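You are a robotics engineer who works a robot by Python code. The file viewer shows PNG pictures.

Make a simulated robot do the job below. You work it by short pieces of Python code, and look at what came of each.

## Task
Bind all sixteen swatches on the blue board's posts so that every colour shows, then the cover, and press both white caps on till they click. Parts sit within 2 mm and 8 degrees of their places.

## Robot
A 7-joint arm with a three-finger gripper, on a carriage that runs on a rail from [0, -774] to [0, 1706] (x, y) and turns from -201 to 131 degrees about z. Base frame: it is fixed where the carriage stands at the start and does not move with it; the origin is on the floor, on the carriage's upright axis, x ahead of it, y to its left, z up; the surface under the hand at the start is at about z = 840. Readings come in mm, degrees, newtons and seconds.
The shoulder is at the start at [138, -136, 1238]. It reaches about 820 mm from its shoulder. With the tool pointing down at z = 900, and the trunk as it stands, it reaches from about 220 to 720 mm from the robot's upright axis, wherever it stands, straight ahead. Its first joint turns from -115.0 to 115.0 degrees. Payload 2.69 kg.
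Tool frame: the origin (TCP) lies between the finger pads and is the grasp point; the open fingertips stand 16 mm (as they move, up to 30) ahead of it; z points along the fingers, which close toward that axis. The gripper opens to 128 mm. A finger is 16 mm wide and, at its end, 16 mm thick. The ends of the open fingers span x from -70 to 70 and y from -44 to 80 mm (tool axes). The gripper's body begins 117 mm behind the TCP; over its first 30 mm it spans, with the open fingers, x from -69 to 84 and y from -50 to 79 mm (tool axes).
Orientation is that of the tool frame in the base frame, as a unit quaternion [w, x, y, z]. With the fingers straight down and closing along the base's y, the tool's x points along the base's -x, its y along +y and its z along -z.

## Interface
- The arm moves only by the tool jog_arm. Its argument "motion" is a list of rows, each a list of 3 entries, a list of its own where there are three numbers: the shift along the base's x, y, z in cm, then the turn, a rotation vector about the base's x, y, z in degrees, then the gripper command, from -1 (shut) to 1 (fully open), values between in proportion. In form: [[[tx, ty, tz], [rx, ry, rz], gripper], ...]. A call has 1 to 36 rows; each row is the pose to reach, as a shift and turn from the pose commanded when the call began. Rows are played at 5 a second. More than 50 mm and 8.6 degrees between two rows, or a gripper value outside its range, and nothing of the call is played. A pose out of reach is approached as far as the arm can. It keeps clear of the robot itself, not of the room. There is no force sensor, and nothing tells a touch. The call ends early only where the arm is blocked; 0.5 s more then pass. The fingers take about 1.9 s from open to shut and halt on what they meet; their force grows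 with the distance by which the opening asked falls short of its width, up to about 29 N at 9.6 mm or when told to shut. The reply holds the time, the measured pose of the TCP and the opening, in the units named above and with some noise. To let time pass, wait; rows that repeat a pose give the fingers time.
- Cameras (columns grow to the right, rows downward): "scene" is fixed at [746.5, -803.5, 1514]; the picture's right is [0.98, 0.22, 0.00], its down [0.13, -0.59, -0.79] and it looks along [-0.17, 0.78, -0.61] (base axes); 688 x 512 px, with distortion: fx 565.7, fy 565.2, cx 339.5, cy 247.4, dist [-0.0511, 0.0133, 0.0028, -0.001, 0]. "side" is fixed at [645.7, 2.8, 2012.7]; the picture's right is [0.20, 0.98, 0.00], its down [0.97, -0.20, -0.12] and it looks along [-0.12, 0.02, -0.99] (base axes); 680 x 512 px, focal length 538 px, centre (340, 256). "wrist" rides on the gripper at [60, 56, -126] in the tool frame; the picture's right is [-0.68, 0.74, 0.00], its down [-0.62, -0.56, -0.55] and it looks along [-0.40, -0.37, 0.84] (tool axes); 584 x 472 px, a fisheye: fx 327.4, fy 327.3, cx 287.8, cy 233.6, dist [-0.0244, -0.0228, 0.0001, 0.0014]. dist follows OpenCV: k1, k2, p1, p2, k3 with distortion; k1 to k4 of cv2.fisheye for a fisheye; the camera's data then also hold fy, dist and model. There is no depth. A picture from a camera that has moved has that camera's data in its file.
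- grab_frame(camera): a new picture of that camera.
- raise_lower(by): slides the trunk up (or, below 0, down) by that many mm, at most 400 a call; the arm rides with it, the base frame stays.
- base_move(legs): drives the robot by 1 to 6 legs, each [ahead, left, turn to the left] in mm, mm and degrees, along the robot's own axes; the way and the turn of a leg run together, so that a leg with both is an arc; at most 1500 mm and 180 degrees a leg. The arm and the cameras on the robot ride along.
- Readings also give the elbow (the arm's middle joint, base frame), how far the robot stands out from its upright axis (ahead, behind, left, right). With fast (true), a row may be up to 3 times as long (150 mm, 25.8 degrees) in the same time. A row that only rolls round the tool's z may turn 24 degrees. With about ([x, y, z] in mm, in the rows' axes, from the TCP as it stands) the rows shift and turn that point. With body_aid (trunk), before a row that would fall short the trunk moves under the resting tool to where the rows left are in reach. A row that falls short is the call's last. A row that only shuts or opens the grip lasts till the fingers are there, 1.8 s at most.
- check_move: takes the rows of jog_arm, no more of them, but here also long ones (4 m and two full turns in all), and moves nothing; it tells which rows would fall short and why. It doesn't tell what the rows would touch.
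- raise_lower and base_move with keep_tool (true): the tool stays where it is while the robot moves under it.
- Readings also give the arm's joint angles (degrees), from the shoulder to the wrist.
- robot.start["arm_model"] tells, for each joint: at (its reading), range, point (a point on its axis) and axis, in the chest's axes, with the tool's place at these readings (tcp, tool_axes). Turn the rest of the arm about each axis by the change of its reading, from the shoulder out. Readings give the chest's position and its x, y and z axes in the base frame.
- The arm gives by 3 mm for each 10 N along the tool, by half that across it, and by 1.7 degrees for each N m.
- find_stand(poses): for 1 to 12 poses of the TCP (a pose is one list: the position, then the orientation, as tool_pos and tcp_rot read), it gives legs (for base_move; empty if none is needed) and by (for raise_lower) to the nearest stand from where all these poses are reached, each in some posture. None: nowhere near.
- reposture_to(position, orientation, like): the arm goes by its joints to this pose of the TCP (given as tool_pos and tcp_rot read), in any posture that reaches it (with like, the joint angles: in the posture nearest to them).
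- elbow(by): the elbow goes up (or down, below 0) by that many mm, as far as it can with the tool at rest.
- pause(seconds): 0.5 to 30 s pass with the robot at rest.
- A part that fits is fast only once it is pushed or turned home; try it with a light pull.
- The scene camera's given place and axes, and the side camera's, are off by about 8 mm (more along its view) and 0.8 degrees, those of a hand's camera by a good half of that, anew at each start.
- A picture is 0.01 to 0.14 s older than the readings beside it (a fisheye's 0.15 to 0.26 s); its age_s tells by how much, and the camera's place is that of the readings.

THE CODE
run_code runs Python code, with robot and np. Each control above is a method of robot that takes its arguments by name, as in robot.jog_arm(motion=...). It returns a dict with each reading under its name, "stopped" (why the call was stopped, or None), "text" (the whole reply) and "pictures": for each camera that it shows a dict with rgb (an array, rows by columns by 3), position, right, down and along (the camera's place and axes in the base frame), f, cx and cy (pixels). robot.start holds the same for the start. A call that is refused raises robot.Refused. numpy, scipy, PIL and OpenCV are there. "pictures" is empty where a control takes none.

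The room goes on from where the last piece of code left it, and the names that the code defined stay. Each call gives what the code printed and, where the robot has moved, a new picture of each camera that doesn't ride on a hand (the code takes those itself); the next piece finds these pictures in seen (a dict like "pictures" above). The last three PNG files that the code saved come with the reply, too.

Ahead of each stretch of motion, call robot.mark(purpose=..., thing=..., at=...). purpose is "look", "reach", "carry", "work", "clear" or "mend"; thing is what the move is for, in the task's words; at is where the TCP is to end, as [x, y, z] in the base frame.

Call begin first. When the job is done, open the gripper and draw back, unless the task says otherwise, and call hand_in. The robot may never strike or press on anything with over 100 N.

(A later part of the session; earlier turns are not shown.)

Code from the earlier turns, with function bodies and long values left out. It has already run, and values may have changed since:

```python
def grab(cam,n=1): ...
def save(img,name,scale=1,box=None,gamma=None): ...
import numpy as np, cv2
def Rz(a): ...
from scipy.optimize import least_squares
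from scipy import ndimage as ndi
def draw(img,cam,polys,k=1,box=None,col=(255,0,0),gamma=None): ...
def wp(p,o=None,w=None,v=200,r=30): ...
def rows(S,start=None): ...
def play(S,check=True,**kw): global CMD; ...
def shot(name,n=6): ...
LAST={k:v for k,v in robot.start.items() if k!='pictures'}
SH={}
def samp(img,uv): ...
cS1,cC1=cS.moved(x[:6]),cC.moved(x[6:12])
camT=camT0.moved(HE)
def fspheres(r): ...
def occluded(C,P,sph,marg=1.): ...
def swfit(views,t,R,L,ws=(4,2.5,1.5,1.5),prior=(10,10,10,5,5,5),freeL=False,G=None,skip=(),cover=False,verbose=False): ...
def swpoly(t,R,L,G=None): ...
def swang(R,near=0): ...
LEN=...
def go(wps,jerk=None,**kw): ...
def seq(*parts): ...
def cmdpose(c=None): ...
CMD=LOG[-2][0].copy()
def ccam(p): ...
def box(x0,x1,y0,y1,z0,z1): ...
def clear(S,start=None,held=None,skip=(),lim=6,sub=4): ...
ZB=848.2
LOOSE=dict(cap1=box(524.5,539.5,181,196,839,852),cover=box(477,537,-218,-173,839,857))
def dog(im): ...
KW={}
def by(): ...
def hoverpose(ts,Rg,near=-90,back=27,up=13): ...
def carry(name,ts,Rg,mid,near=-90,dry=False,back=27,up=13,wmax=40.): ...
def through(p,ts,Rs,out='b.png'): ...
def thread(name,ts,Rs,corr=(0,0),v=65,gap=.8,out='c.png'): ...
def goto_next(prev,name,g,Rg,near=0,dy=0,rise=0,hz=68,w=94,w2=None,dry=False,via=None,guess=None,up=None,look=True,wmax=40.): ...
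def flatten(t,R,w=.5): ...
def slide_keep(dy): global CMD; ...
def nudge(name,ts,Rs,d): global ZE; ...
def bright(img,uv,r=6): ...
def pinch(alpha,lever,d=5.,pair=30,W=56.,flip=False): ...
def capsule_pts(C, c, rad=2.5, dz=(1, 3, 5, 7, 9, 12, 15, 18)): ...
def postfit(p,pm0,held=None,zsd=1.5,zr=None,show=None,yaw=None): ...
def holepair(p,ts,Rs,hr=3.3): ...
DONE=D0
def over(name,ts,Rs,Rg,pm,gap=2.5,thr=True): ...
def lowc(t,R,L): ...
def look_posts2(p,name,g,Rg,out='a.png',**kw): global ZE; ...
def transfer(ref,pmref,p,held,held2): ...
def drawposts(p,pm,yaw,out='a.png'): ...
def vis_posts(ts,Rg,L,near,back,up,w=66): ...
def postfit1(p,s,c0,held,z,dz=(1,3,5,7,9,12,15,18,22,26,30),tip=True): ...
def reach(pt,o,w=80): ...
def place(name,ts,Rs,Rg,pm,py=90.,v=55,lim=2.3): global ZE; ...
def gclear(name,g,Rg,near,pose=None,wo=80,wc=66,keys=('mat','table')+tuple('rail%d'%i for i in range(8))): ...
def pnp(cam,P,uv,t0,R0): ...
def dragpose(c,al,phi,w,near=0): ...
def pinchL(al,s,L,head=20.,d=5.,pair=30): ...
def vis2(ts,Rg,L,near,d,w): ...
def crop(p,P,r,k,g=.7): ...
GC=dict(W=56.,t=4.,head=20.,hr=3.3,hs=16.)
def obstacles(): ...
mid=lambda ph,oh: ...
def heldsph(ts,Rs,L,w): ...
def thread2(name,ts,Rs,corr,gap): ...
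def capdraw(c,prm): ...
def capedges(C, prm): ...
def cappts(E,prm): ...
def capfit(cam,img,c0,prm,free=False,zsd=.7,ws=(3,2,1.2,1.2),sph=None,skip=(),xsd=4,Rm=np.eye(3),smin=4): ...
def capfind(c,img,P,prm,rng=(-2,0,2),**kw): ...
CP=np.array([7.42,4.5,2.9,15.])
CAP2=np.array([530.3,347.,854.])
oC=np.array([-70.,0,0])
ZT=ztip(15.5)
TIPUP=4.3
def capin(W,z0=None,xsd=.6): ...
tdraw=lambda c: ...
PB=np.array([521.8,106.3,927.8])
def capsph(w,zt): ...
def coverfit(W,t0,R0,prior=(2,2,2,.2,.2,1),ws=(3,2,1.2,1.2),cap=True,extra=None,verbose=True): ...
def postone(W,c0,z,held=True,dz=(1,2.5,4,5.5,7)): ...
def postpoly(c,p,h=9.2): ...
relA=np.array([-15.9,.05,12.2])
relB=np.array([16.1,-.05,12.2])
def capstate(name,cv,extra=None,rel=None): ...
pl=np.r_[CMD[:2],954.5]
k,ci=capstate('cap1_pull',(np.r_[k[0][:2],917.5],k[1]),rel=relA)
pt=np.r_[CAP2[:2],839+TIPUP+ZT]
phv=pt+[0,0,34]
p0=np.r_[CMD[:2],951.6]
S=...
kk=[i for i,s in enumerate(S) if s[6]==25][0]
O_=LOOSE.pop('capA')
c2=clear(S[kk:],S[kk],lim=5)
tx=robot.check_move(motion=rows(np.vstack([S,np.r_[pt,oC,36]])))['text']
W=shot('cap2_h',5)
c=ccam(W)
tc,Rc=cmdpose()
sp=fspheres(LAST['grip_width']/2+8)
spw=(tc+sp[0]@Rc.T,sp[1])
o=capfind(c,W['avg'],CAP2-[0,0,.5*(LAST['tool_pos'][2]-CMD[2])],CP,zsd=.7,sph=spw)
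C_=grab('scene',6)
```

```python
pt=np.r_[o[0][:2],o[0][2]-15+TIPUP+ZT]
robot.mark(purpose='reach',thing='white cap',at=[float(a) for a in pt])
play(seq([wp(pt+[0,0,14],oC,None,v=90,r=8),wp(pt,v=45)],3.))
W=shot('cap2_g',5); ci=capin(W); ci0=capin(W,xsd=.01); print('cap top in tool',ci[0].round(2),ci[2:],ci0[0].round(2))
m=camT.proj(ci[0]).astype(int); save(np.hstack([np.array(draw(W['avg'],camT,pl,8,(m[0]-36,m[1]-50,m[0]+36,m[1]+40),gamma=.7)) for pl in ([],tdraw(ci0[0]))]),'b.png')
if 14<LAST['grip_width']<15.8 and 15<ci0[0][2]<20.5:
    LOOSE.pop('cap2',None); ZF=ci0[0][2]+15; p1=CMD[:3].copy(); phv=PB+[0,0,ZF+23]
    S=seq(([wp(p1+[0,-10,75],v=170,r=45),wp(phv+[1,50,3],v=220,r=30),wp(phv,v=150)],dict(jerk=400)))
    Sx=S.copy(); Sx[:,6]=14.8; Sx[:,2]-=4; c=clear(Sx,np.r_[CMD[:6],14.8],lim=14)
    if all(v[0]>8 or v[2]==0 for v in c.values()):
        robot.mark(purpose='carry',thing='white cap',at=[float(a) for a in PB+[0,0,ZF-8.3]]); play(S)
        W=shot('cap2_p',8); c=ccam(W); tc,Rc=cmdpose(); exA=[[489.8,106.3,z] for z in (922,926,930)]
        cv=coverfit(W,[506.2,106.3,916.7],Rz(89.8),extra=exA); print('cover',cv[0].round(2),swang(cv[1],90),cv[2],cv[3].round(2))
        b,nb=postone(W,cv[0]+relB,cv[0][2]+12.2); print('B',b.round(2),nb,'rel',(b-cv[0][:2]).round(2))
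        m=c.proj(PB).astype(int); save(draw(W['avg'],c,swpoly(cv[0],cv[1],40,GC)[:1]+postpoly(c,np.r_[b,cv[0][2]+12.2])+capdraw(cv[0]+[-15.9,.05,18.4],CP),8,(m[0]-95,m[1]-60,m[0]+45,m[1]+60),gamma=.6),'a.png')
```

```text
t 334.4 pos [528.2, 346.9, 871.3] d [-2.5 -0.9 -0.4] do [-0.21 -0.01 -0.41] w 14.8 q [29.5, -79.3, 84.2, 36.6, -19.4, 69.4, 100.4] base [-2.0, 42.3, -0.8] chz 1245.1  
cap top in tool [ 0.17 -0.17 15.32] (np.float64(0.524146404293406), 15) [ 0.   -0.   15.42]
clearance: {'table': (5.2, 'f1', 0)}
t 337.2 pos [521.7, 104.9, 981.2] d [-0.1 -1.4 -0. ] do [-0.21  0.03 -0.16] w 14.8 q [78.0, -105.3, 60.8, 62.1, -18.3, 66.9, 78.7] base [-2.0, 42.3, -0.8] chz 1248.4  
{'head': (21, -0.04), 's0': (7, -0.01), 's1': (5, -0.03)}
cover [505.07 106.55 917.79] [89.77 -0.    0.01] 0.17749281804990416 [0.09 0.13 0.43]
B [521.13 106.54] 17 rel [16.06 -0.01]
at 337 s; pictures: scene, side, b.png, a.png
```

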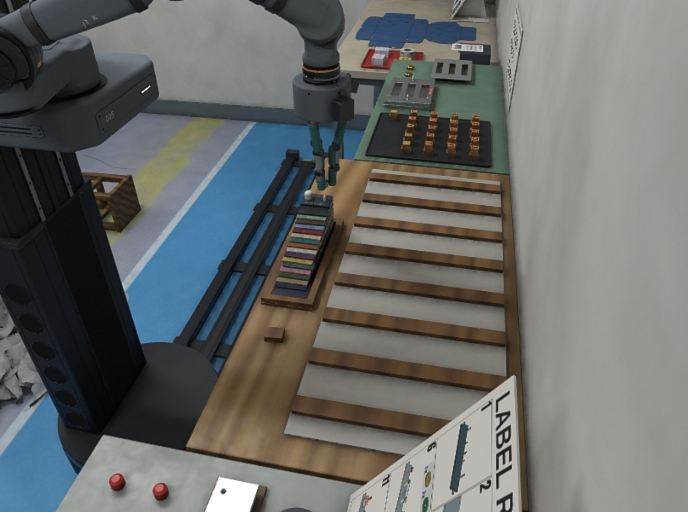

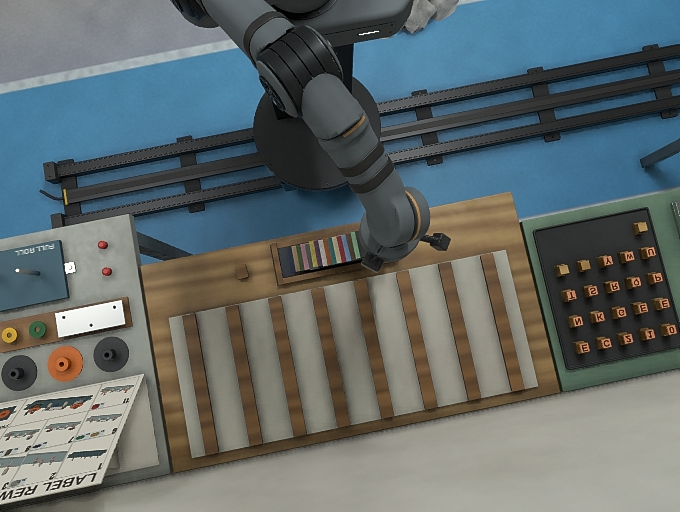

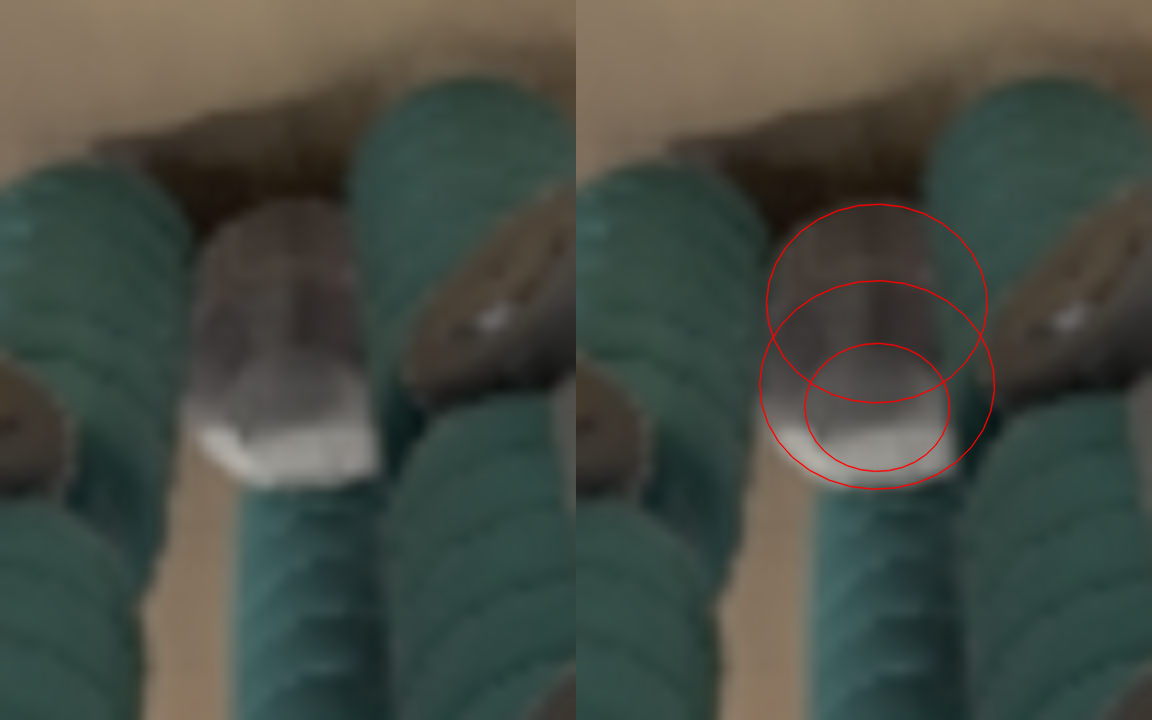

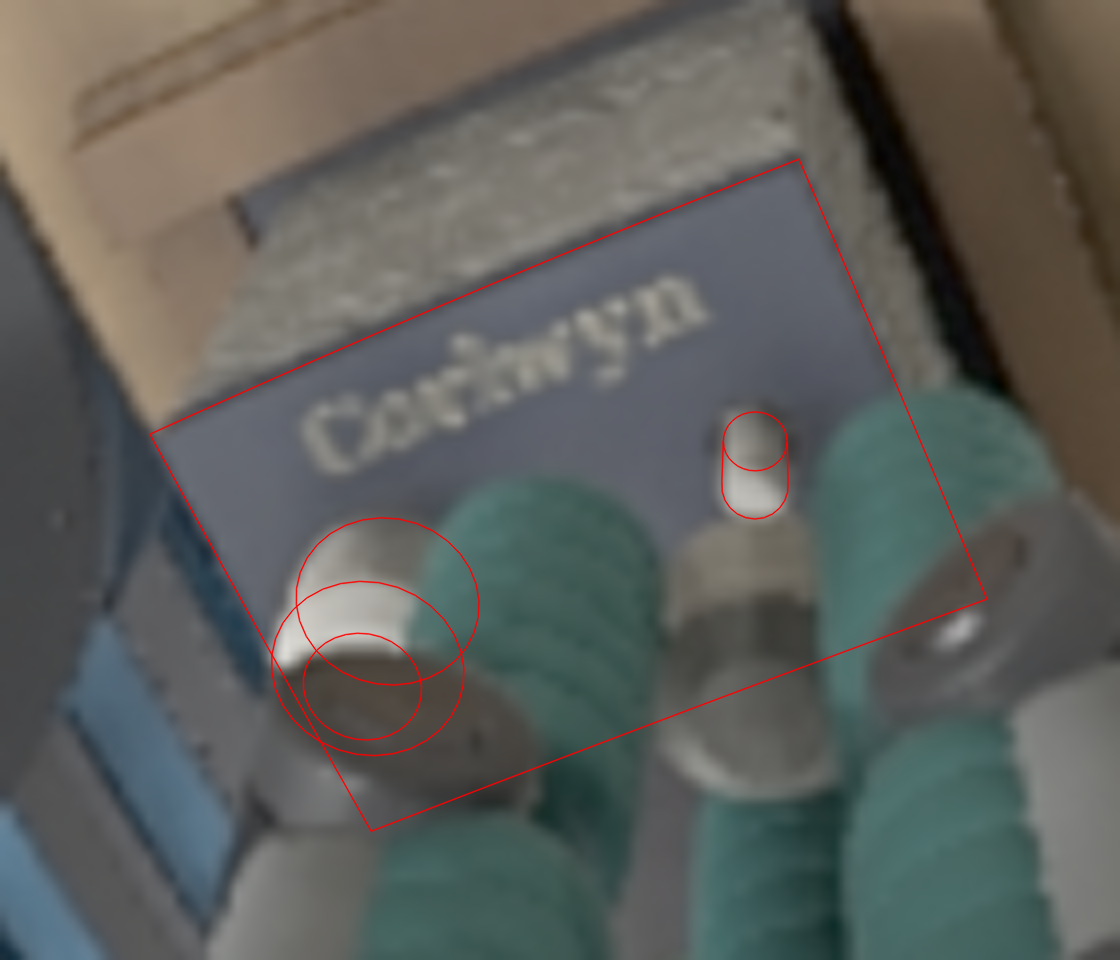

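```python
ci0=capin(W,xsd=.01); print(ci0[0].round(2),ci0[2:]); ZF=30.6
pb=np.r_[b,cv[0][2]+12.0]; pv=pb+[0,0,ZF+2.5]; pv[:2]=CMD[:2]+.75*(pb[:2]-CMD[:2])
go([wp(pv+[0,0,7],v=50,r=5),wp(pv,v=30)],jerk=250)
W=shot('cap2_v',6); c=ccam(W); tc,Rc=cmdpose()
cv2_=coverfit(W,cv[0],cv[1],prior=(2,2,2,.2,.2,.4),extra=exA); print('cover',cv2_[0].round(2),swang(cv2_[1],90),cv2_[2],cv2_[3].round(2))
rest=cv2_[0]+relB-(tc+[0,0,-ZF]); print('post minus cap foot',rest.round(2))
m=c.proj(pb).astype(int); save(draw(W['avg'],c,swpoly(cv2_[0],cv2_[1],40,GC)[:1]+postpoly(c,cv2_[0]+relB),8,(m[0]-100,m[1]-70,m[0]+40,m[1]+45),gamma=.6),'a.png')
```

```text
[-0.    0.   15.28] (np.float64(0.30710035098123695), 19)
t 338.0 pos [521.4, 105.5, 963.1] d [ 0.1 -1.   0.2] do [-0.46  0.03 -0.16] w 14.8 q [78.4, -105.8, 62.9, 62.2, -17.5, 64.3, 79.6] base [-2.0, 42.3, -0.8] chz 1248.4  
{'head': (21, -0.0), 's0': (5, 0.03), 's1': (1, -0.04)}
cover [506.31 107.8  918.76] [89.58  0.    0.01] 0.12205354503361257 [0.12 0.15 0.55]
post minus cap foot [ 1.11  1.27 -1.33]
at 338 s; pictures: scene, side, a.png
```

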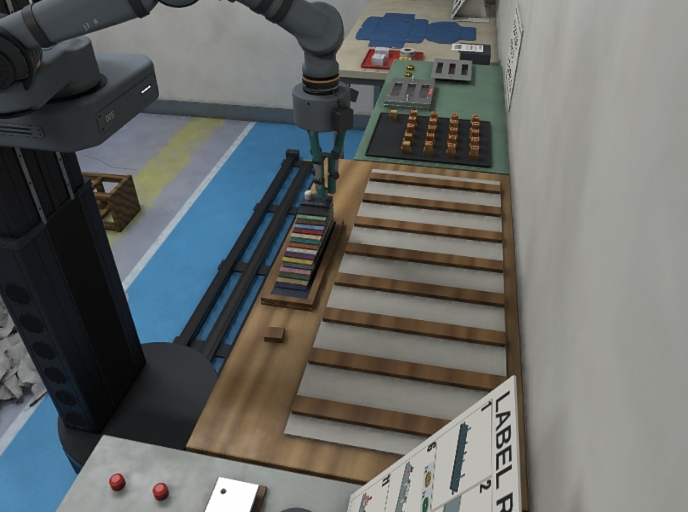

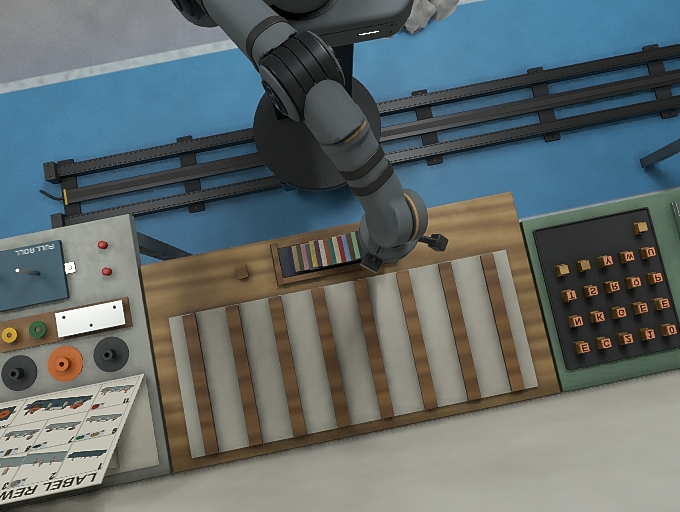

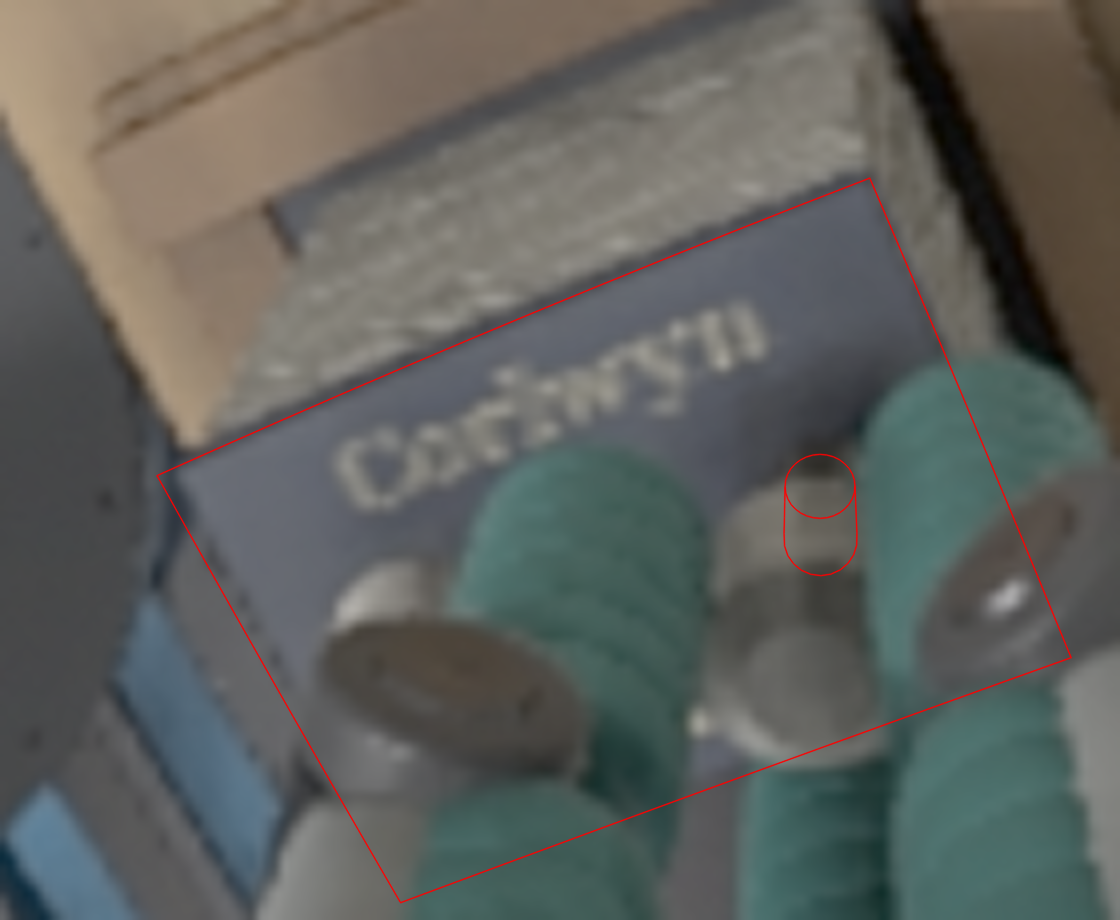

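```python
def coverreg(p1,cv1,p2,d0=(0,0,0),extra=None):
    # shift of the cover (commanded frame) from picture p1 to p2, by its texture and outline
    X,Y=np.meshgrid(np.arange(-22,22.01,.5),np.arange(-30,30.01,.5),indexing='ij'); P=cv1[0]+np.stack([X,Y,0*X],-1).reshape(-1,3)@cv1[1].T
    def vis(p,P):
        tc,Rc=cmdpose(p['cmd']); sp=capsph(p['read']['grip_width'],15.5); ok=~occluded(camT.pos,(P-tc)@Rc,sp,2.)
        ex=np.array([cv1[0]+[s*16,0,z] for s in(1,-1) for z in(2,6,10,14)])+(P.mean(0)-cv1[0]); return ok&~occluded(ccam(p).pos,P,(ex,np.r_[[5.]*4,[10.]*4]),1.)
    ok=vis(p1,P)&vis(p2,P+d0); P=P[ok]; c1,c2=ccam(p1),ccam(p2); A,B=dog(p1['avg']),dog(p2['avg']); x=np.r_[d0,0.]
    for s in (1.2,0):
        As,Bs=[ndi.gaussian_filter(I,(s,s,0)) if s else I for I in (A,B)]; a=samp(As,c1.proj(P))[:,0]
        f=lambda x:np.r_[(samp(Bs,c2.proj(cv1[0]+x[:3]+(P-cv1[0])@Rz(x[3]).T))[:,0]-a)/(.01 if s else .02)*.3,(x-np.r_[d0,0])/[3,3,3,.3]]
        jac=lambda x:np.stack([(f(x+e)-f(x-e))/(2*e.sum()) for e in np.diag([.1,.1,.1,.05])],1)
        x=least_squares(f,x,jac,loss='cauchy',f_scale=.3).x
    return x,len(P)
x,n=coverreg(SH['cap2_p'],cv,W,(.8,.6,0)); print(x.round(2),n)
cv3=(cv[0]+x[:3],cv[1]); rest=cv3[0]+[16.06,0,12]-(tc+[0,0,-ZF]); print('post minus cap foot',rest.round(2))
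save(draw(W['avg'],c,swpoly(cv3[0],cv3[1],40,GC)[:1]+postpoly(c,cv3[0]+relB),8,(m[0]-100,m[1]-70,m[0]+40,m[1]+45),gamma=.6),'a.png')
```

```text
[ 0.91  0.08 -3.56 -0.02] 2781
post minus cap foot [ 0.74  0.15 -6.06]
at 338 s; pictures: a.png
```

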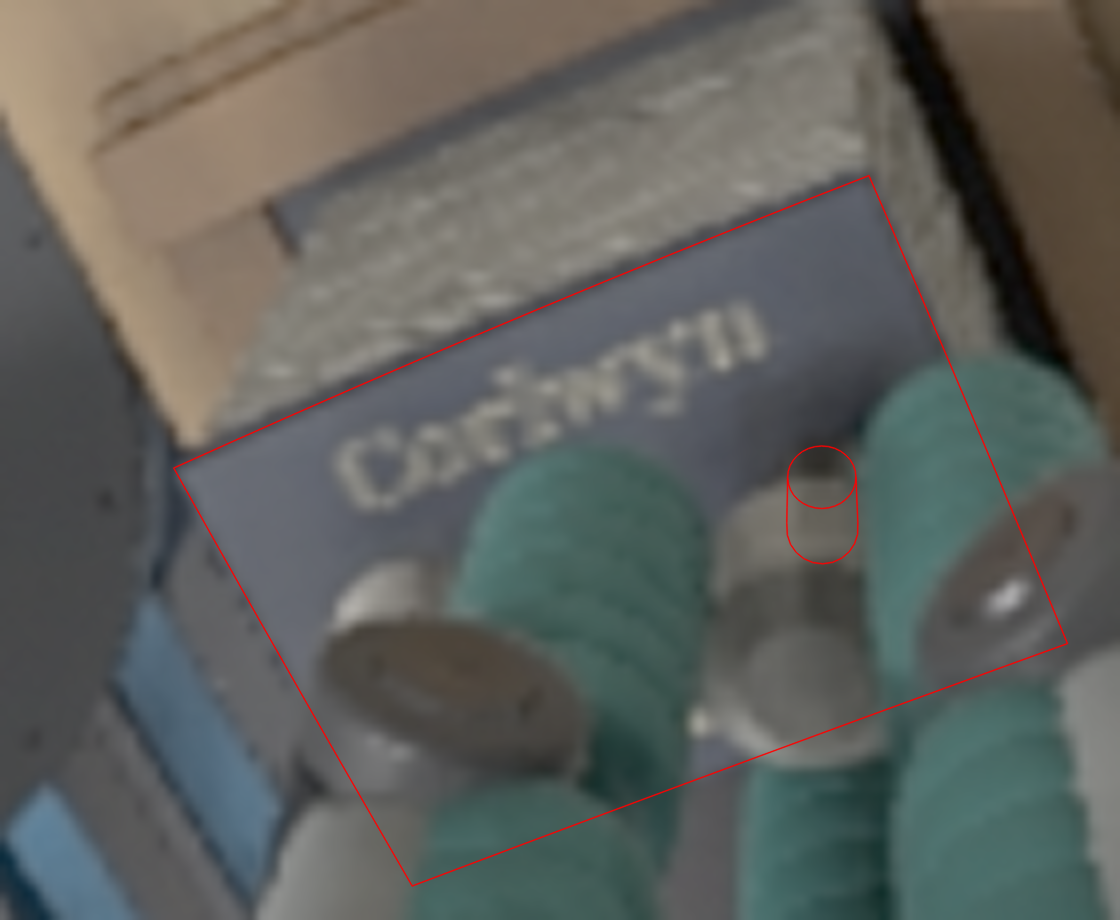

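```python
p=CMD[:3]+[.65,.4,0]
robot.mark(purpose='carry',thing='white cap',at=[float(p[0]),float(p[1]),951.6])
go([wp(p+[0,0,-1.2],v=15,r=1),wp([p[0],p[1],951.6],v=18)],jerk=200)
k,ci=capstate('cap2_in',(np.array([506.2,107,916.]),cv[1]),extra=exA,rel=relB)
```

```text
t 339.5 pos [521.0, 107.1, 952.0] d [-0.9  0.2  0.4] do [-0.3  -0.04 -0.25] w 14.8 q [78.3, -105.9, 64.4, 61.9, -17.1, 62.8, 80.4] base [-2.0, 42.3, -0.8] chz 1248.4  
cover [506.8  108.28 922.02] 0.15 | cap top in tool 15.42 | foot above cover -0.83 | post minus cap [0.95 1.35]
at 339 s; pictures: scene, side, a.png, b.png
```

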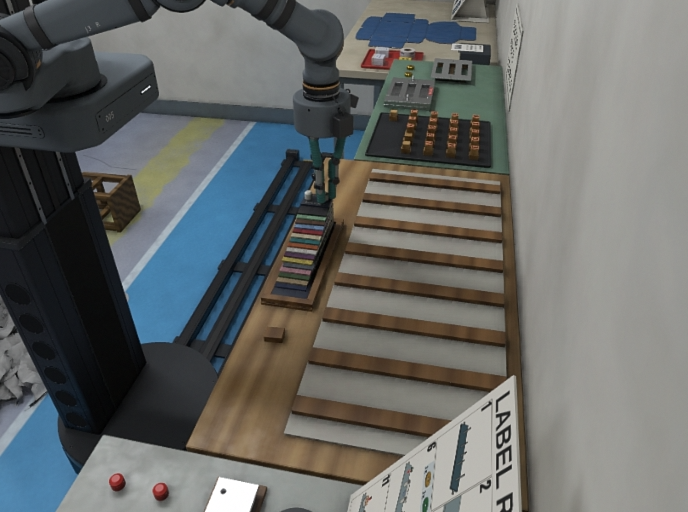

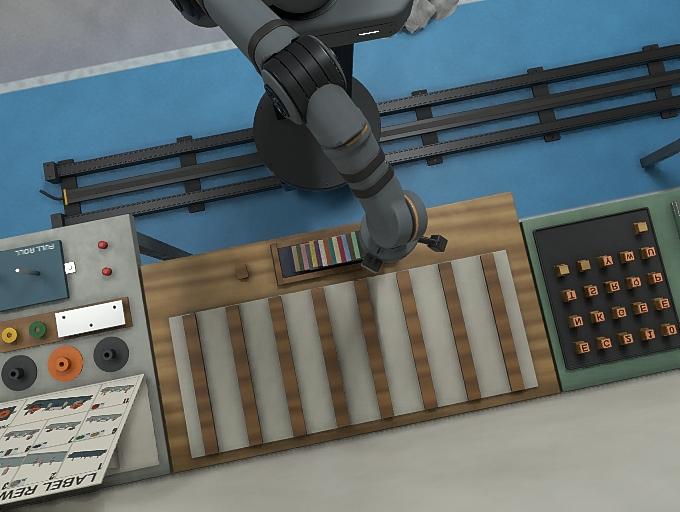

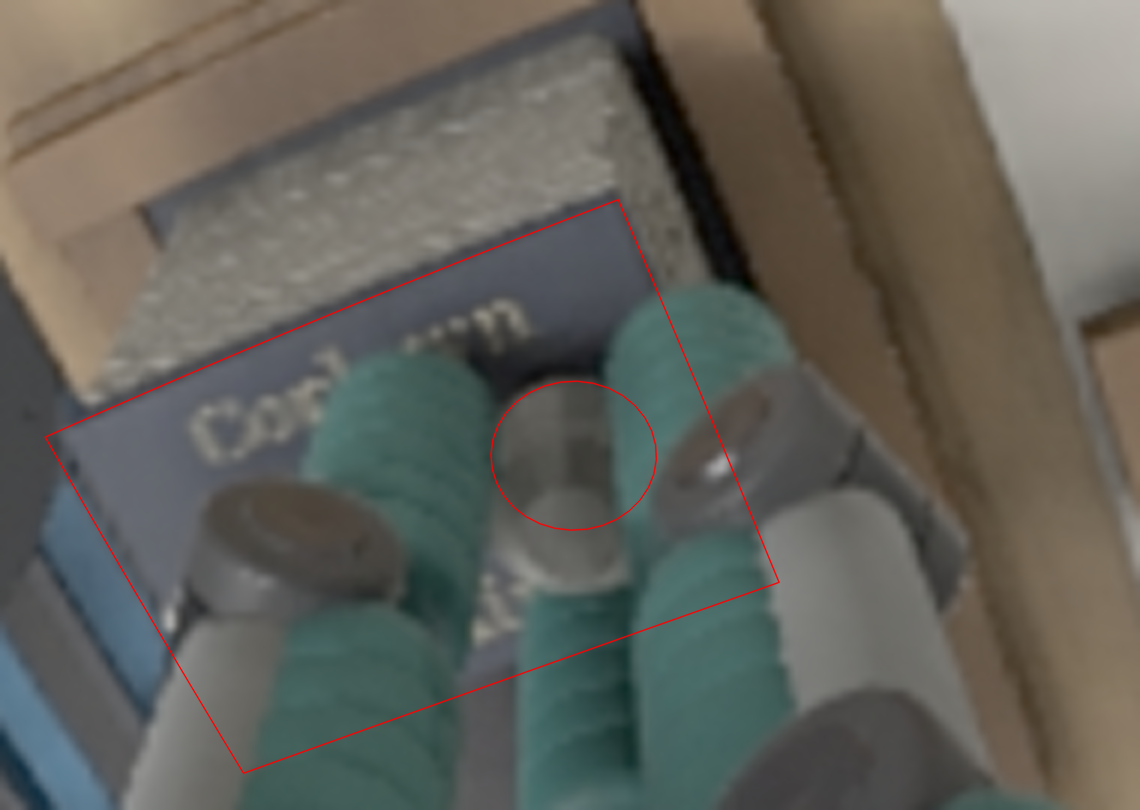

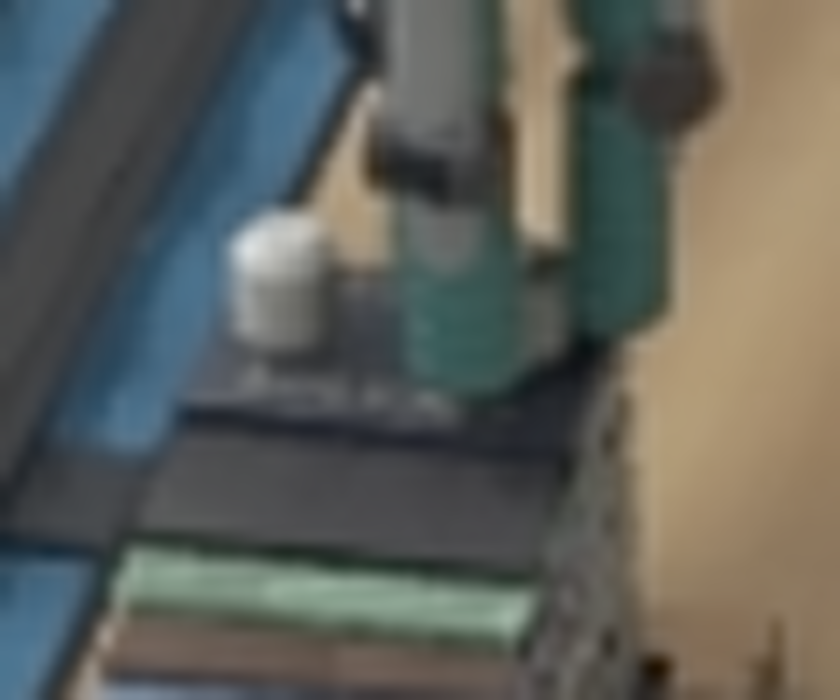

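```python
pf=np.r_[CMD[:2],939.7]
robot.mark(purpose='work',thing='white cap',at=[float(pf[0]),float(pf[1]),949.3])
go([wp(pf,v=12)],jerk=200)
W=shot('cap2_press',6)
def gapz(W,rel,capz=None):
    # height of the cap's foot over the cover, with the post taken to be on the tool's axis
    ci=capin(W,xsd=.01); zf=(ci[0][2] if capz is None else capz)+15; R=cmdpose(W['cmd'])[1].T@Rz(89.7); sph=capsph(14.8,ci[0][2]); res=[]
    for g in (2,3.5,5,6.5):
        o=swfit([(camT,W['avg'],sph)],np.array([0,0,zf+g])-cmdpose(W['cmd'])[1].T@[rel[0],rel[1],0],R,40,ws=(1.5,1.2,1.2),prior=(.01,.01,3,.01,.01,.3),skip=('h0','h1','s1','s0','tail'),**KW['cover']); res.append((round(o[3],2),round(o[0][2]-zf,2)))
    return ci[0][2].round(2),sorted(res)
for n,rel in (('cap1_in',relA),('cap1_press',relA),('cap1_pull',relA),('cap2_in',relB),('cap2_press',relB)): print(n,gapz(SH[n],rel))
C_=grab('scene',6); save(C_['avg'],'b.png',14,(288,175,348,225),gamma=.7)
```

```text
t 340.8 pos [521.7, 107.1, 949.2] d [-0.2  0.2  9.5] do [-0.46 -0.01 -0.41] w 14.8 q [78.1, -105.6, 64.9, 61.6, -17.0, 62.2, 80.5] base [-2.0, 42.3, -0.8] chz 1249.0  
cap1_in (np.float64(17.25), [(np.float64(0.1), np.float64(1.07)), (np.float64(0.2), np.float64(6.26)), (np.float64(0.2), np.float64(6.27)), (np.float64(0.2), np.float64(6.27))])
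cap1_press (np.float64(17.03), [(np.float64(0.23), np.float64(3.17)), (np.float64(0.26), np.float64(3.17)), (np.float64(0.26), np.float64(3.17)), (np.float64(0.26), np.float64(3.17))])
cap1_pull (np.float64(16.78), [(np.float64(0.19), np.float64(3.46)), (np.float64(0.19), np.float64(3.46)), (np.float64(0.2), np.float64(3.46)), (np.float64(0.2), np.float64(3.46))])
cap2_in (np.float64(15.42), [(np.float64(0.22), np.float64(3.68)), (np.float64(0.22), np.float64(3.69)), (np.float64(0.22), np.float64(3.69)), (np.float64(0.22), np.float64(3.69))])
cap2_press (np.float64(15.34), [(np.float64(0.17), np.float64(1.86)), (np.float64(0.17), np.float64(1.86)), (np.float64(0.17), np.float64(1.86)), (np.float64(0.17), np.float64(1.86))])
at 341 s; pictures: scene, side, b.png
```

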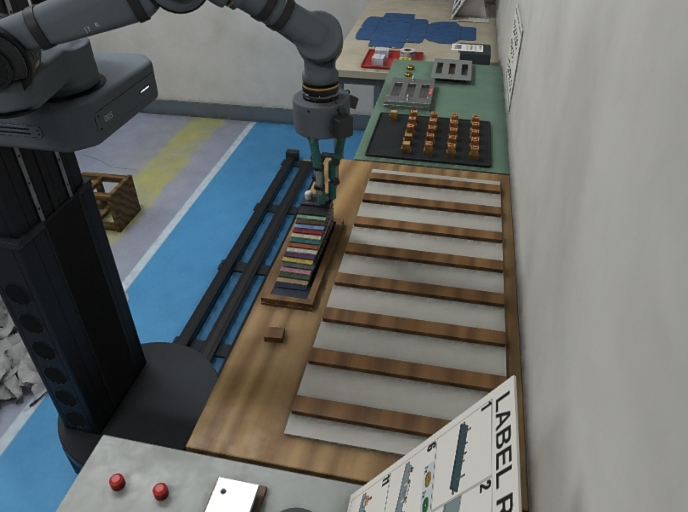

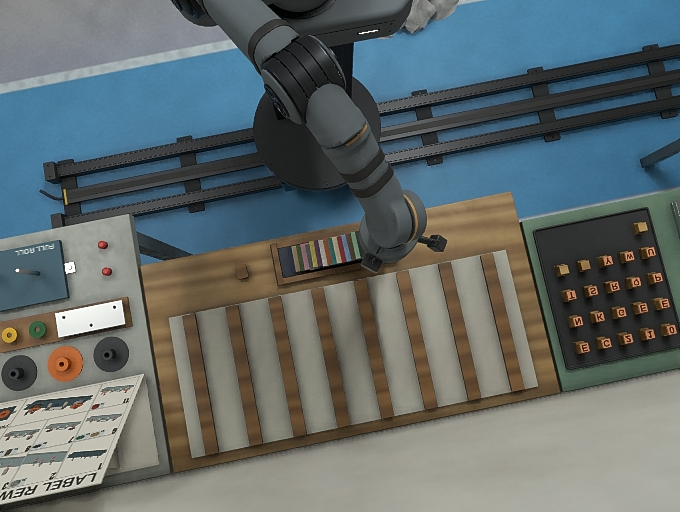

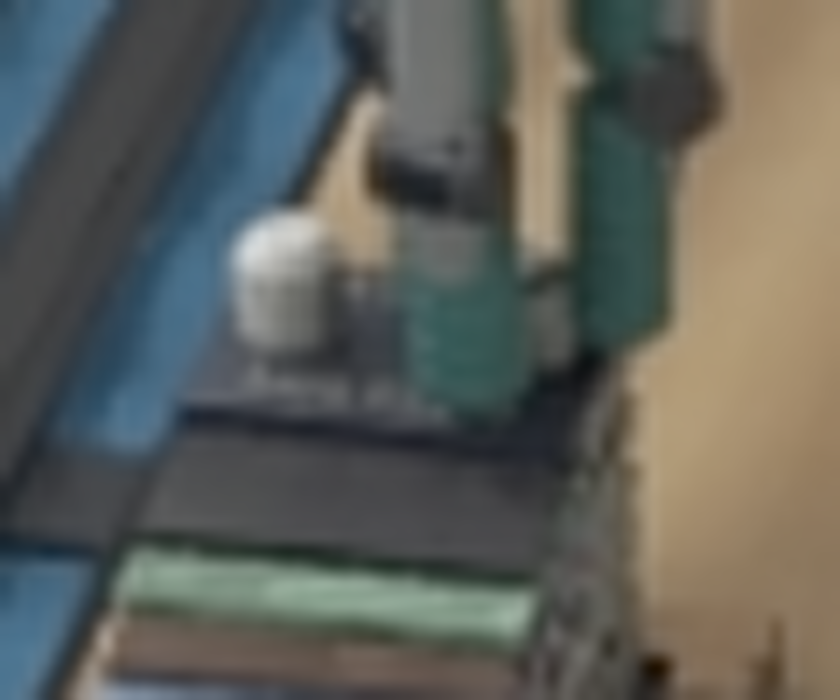

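```python
Cb=grab('scene',8)
pl=np.r_[CMD[:2],952.9]
robot.mark(purpose='work',thing='white cap',at=[float(a) for a in pl])
go([wp(pl,v=18)],jerk=200)
W=shot('cap2_pull',6); print(gapz(W,relB), 'pressed',gapz(SH['cap2_press'],relB))
Ca=grab('scene',8)
def shift(A,B,b):
    a=A[b[1]:b[3],b[0]:b[2]].mean(2); yy,xx=np.mgrid[b[1]:b[3],b[0]:b[2]]; Bg=B.mean(2)
    f=lambda x:(x[2]*ndi.map_coordinates(Bg,[yy+x[1],xx+x[0]],order=3,mode='nearest')-a).ravel(); return least_squares(f,[0.01,0.01,1],loss='soft_l1',f_scale=4,diff_step=None).x[:2].round(2)
print('scene px shift: cap A',shift(Cb['avg'],Ca['avg'],(303,188,313,202)),'stack',shift(Cb['avg'],Ca['avg'],(298,212,326,235)),'finger',shift(Cb['avg'],Ca['avg'],(313,178,339,200)))
save(np.hstack([SH['cap2_press']['avg'][90:220,190:350],W['avg'][90:220,190:350]]),'a.png',4,gamma=.6)
```

```text
t 342.0 pos [520.9, 105.7, 950.0] d [-1.  -1.2 -2.9] do [-0.21 -0.16 -0.03] w 14.8 q [78.0, -105.6, 64.3, 62.3, -17.1, 62.6, 80.5] base [-2.0, 42.3, -0.8] chz 1247.9  
(np.float64(15.19), [(np.float64(0.1), np.float64(2.24)), (np.float64(0.1), np.float64(2.24)), (np.float64(0.1), np.float64(2.24)), (np.float64(0.74), np.float64(5.78))]) pressed (np.float64(15.34), [(np.float64(0.17), np.float64(1.86)), (np.float64(0.17), np.float64(1.86)), (np.float64(0.17), np.float64(1.86)), (np.float64(0.17), np.float64(1.86))])
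scene px shift: cap A [-0.31 -0.22] stack [-0.01 -0.17] finger [-0.09 -0.09]
at 342 s; pictures: scene, side, a.png
```

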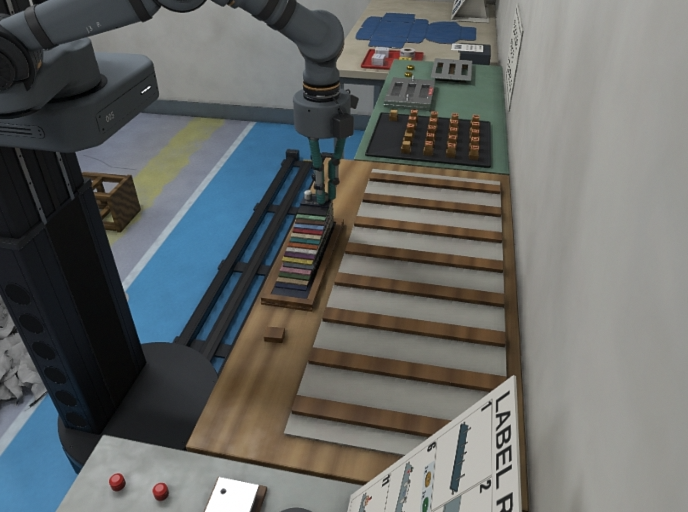

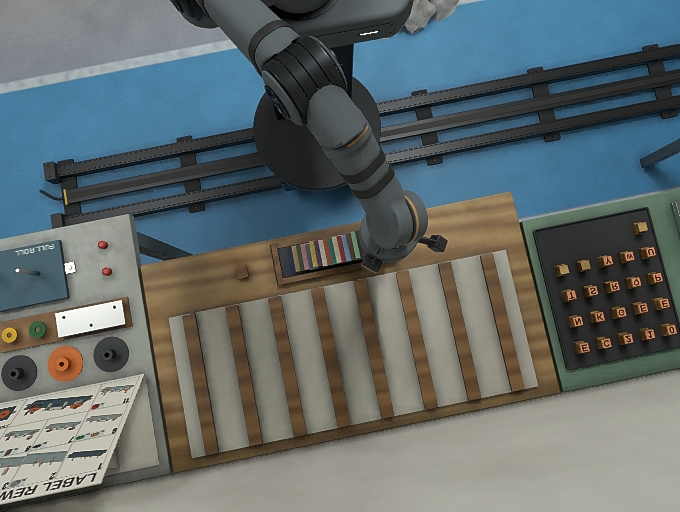

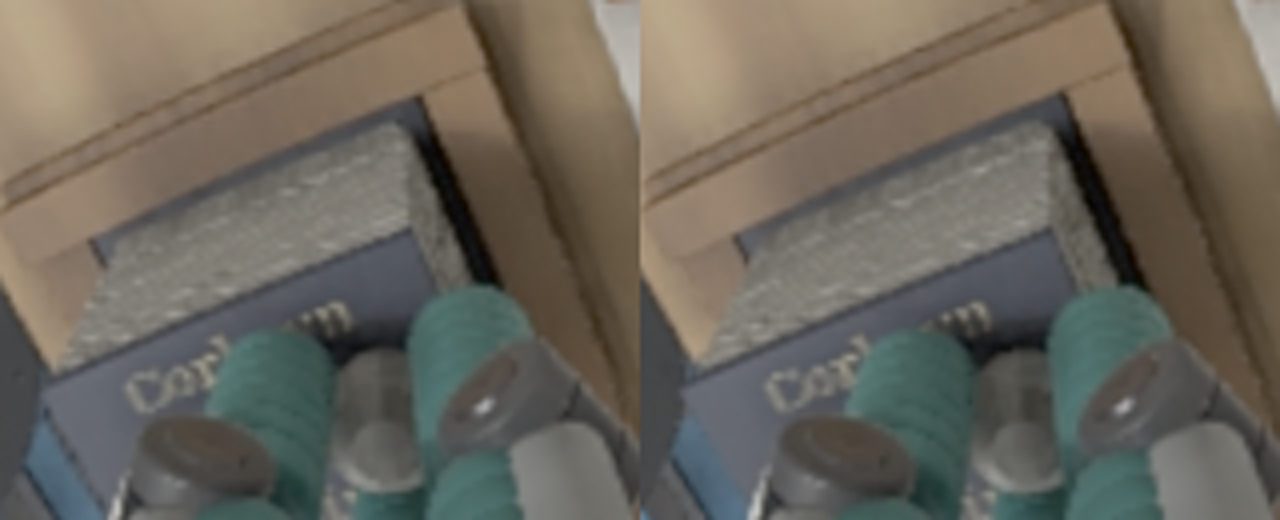

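```python
p0=np.r_[CMD[:2],950.0]; pe=np.array([560.,125,1070])
S=seq([wp(p0,v=18)],25.,[wp([p0[0],p0[1],985],v=120,r=14),wp(pe,oC,128,v=120)])
LOOSE['capB']=box(516.5,527,101,111.6,916,935); LOOSE['capA']=box(484.5,495,101,111.6,916,935)
kk=[i for i,s in enumerate(S) if s[6]==25][0]; c2=clear(S[kk:],S[kk],lim=8); tx=robot.check_move(motion=rows(S))['text']; print(tx); print(S.round(0))
if 'every row' in tx and all(v[0]>3 for v in c2.values()):
    robot.mark(purpose='clear',thing='white cap',at=[float(a) for a in pe]); play(S,check=False)
    W=shot('final',8); save(W['avg'],'a.png',2,gamma=.8)
    C_=grab('scene',10); save(C_['avg'],'b.png',8,(250,178,360,315),gamma=.8)
    S_=grab('side',8); save(S_['avg'],'c.png',8,(262,205,410,295),gamma=.8)
```

```text
clearance: {'capA': (6.1, 'f2', 0), 'capB': (5.4, 'f2', 1), 'stack': (4.4, 'f2', 0)}
every row is in reach
[[ 522.  107.  951.  -70.    0.    0.    3.]
 [ 522.  107.  950.  -70.    0.    0.    3.]
 [ 522.  107.  950.  -70.    0.    0.   25.]
 [ 522.  107.  958.  -70.    0.    0.   25.]
 [ 522.  107.  980.  -70.    0.    0.   26.]
 [ 529.  110. 1002.  -70.    0.    0.   45.]
 [ 539.  115. 1023.  -70.    0.    0.   70.]
 [ 548.  119. 1043.  -70.    0.    0.   96.]
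 [ 557.  123. 1063.  -70.    0.    0.  119.]
 [ 560.  125. 1070.  -70.    0.    0.  128.]]
t 344.6 pos [559.6, 124.0, 1068.5] d [-0.4 -1.  -1.5] do [-0.21 -0.13 -0.19] w 128.0 q [62.6, -90.7, 53.2, 56.0, -24.4, 83.9, 73.7] base [-2.0, 42.4, -0.8] chz 1248.3
at 345 s; pictures: scene, side, a.png, b.png, c.png
```

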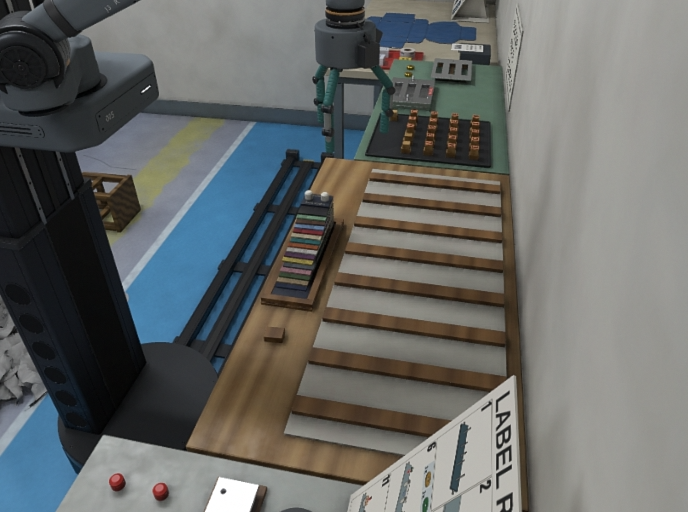

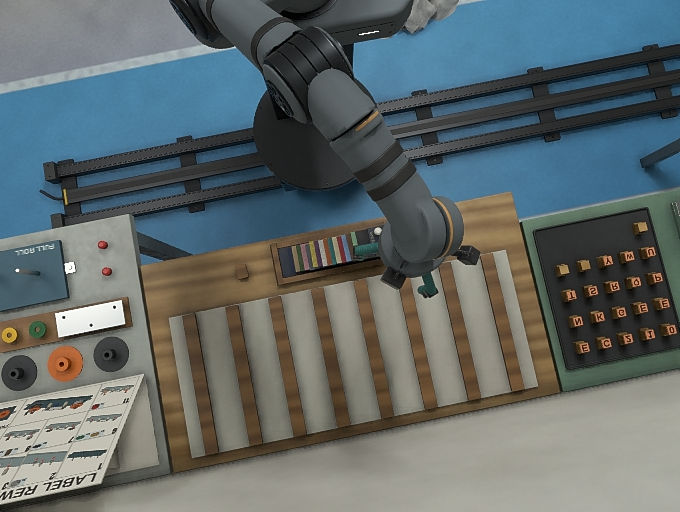

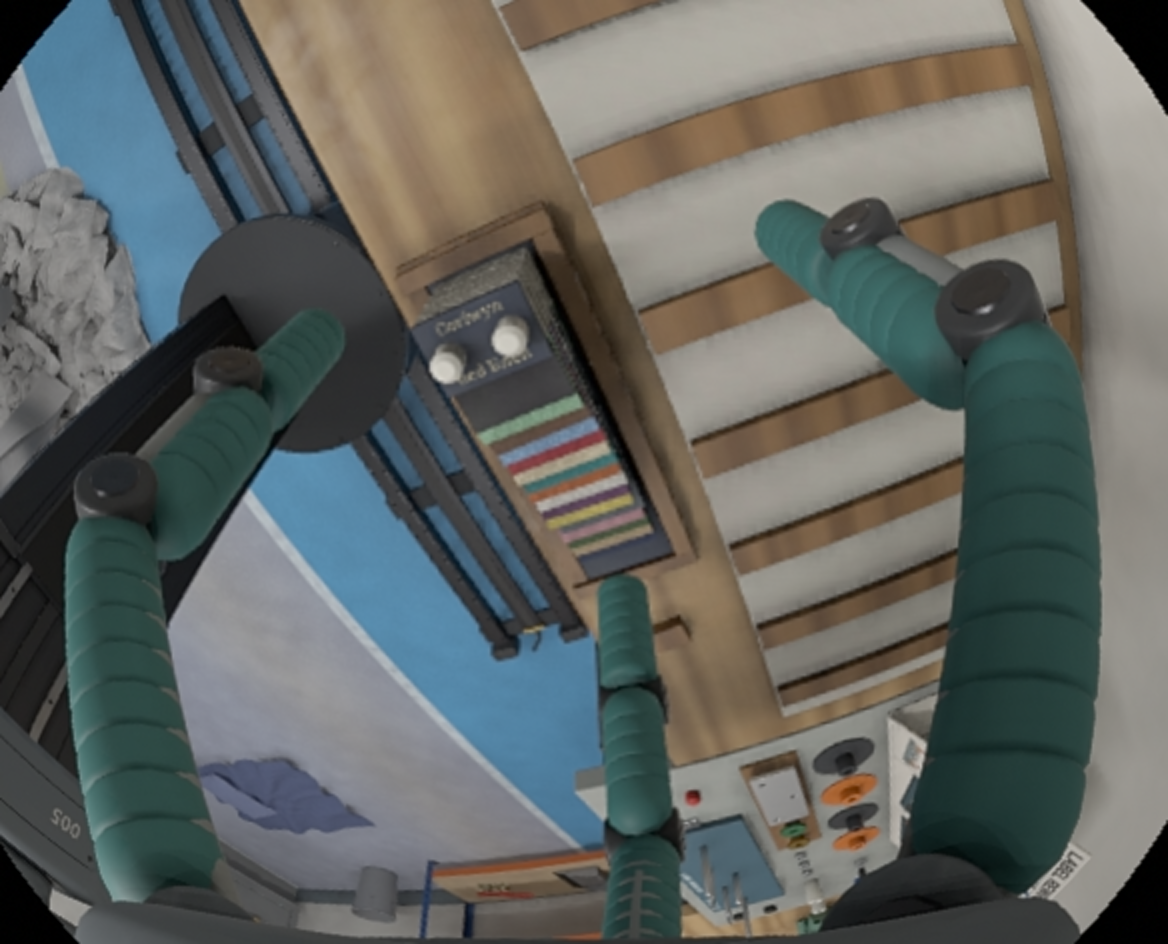

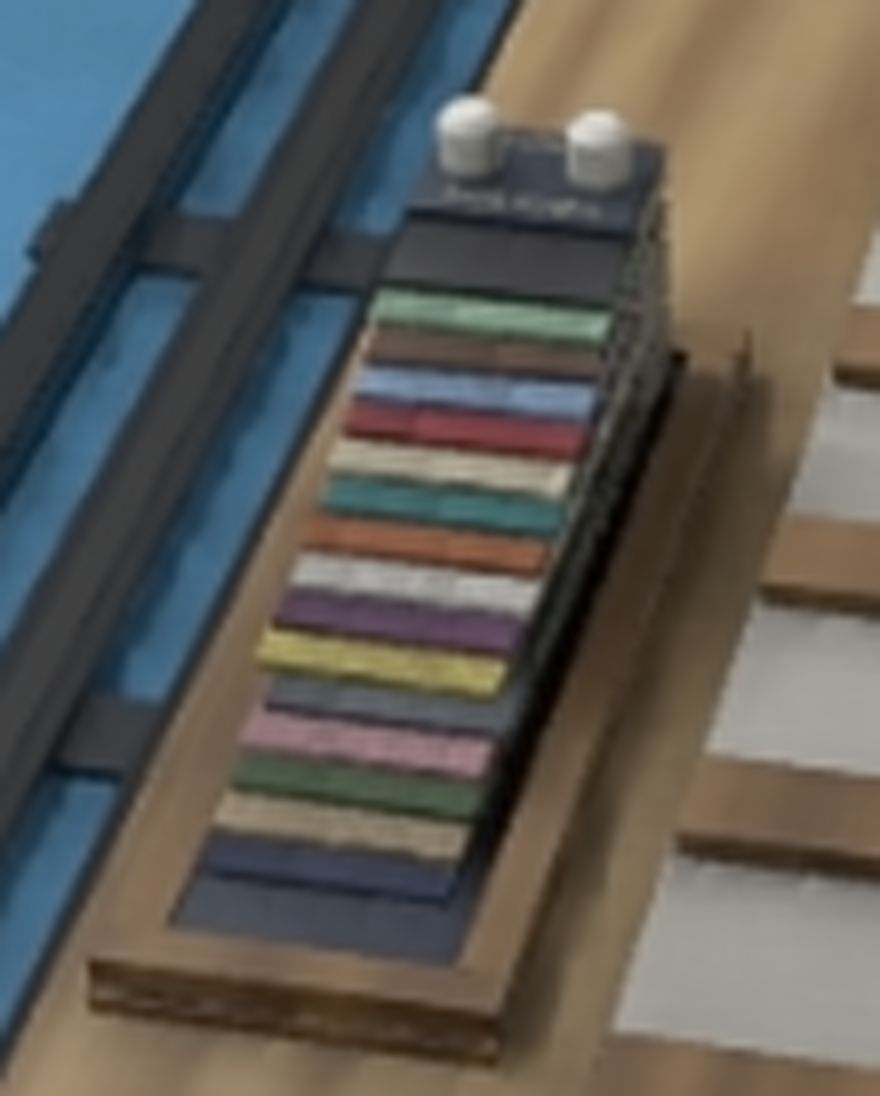

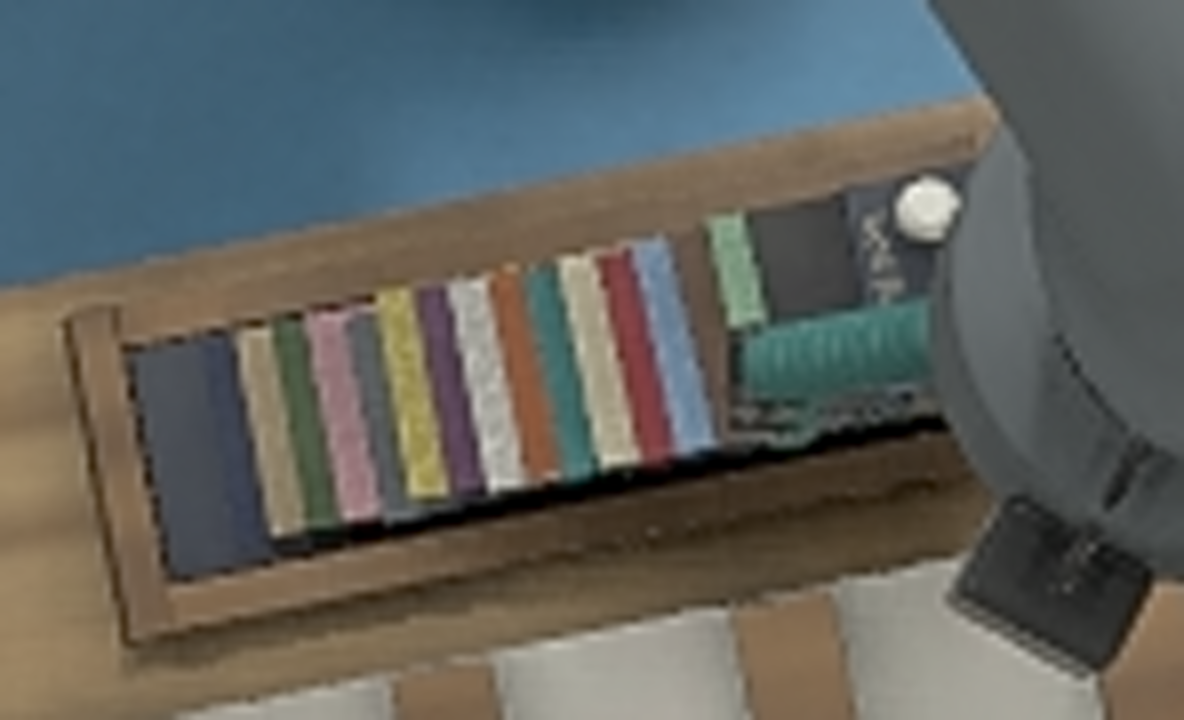

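```python
C_=grab('scene',16); S_=grab('side',16); Wf=SH['final']; cw=ccam(Wf)
views={'scene':(cC1,C_['avg']),'side':(cS1,S_['avg']),'wrist':(cw,Wf['avg'])}
xs=np.arange(465,547,.1); res={}; strips=[]
for i,n in enumerate(DONE[:16]):
    L=LEN[n]; z=ZB+4*(i+1); y0=106.3-(L-20); row=[]; im=[]
    for k,(c,img) in views.items():
        ys=y0+(np.arange(1.5,4,.5) if k=='wrist' else np.arange(3,7,.5)); X,Y=np.meshgrid(xs,ys); pr=samp(img,c.proj(np.stack([X,Y,np.full_like(X,z)],-1))).mean(0)
        ref=np.median(pr[(xs>490)&(xs<520)],0); d=np.linalg.norm(pr-ref,axis=1); g=np.linalg.norm(ndi.gaussian_filter1d(pr,6,axis=0,order=1),axis=1)
        l=xs[(g*(np.abs(xs-477.8)<6)).argmax()]; r=xs[(g*(np.abs(xs-533.8)<6)).argmax()]; row+=[l-477.8,r-533.8]; im.append(np.repeat(pr[None],14,0))
    res[n]=row; strips.append(np.vstack(im+[np.zeros((4,len(xs),3))])); print('%-7s'%n,np.round(row,1))
im=np.ascontiguousarray(np.clip(255*(np.clip(np.vstack(strips[::-1]),0,255)/255)**.7,0,255).astype(np.uint8))
for x in (477.8,533.8): cv2.line(im,(int((x-465)*10),0),(int((x-465)*10),im.shape[0]),(255,0,0),1)
save(im,'a.png',1.4)
for nm,P in (('A',[489.8,106.3,934.6]),('B',[521.8,106.3,934.6])):
    o=capfit(cC1,C_['avg'],P,CP,zsd=2,xsd=.3,ws=(1.5,1.2,1)); o2=capfit(cw,Wf['avg'],np.array(P)+[0.4,1,1],CP,zsd=.3,xsd=2,ws=(2,1.2,1)); print(nm,'scene',o[0].round(1),round(o[2],2),'wrist',o2[0].round(1),round(o2[2],2))
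```

```text
navy    [-3.8  5.9 -5.4  5.7 -4.   5.9]
sand    [-2.3 -1.4 -2.6  5.8 -1.  -1.3]
moss    [-0.9 -0.2 -4.6  5.9 -1.2 -0.9]
rose    [-1.7 -0.9 -1.9 -0.6 -1.2 -0.6]
slate   [ 2.1  3.6 -1.5  2.   2.8  2.3]
lemon   [-2.9 -2.1 -3.4 -2.4 -2.9  3.3]
plum    [-1.2 -1.3 -1.  -2.  -1.8  4. ]
chalk   [ 0.2  1.2 -0.4  0.4  0.   1.2]
rust    [-5.7  4.1 -1.   1.7 -3.7  1.6]
lagoon  [-6.   5.7  2.1  2.8 -2.8  2.2]
ivory   [-5.2  1.6  0.8  1.3  0.4  1.6]
cherry  [-2.9  2.5  3.4  3.3 -6.   3.2]
sky     [-1.2  2.8  1.8  3.  -5.2  2.4]
cocoa   [ 0.   2.1  2.3  3.7 -3.8  2.7]
mint    [ 1.2  2.   0.7  2.4 -2.4  1.4]
ink     [ 2.2  0.3  1.2  5.9 -1.   2.1]
A scene [489.9 106.3 933.7] 0.22 wrist [490.5 107.  935.7] 0.24
B scene [522.1 106.3 933.8] 0.25 wrist [522.3 107.  935.6] 0.22
at 345 s; pictures: a.png
```

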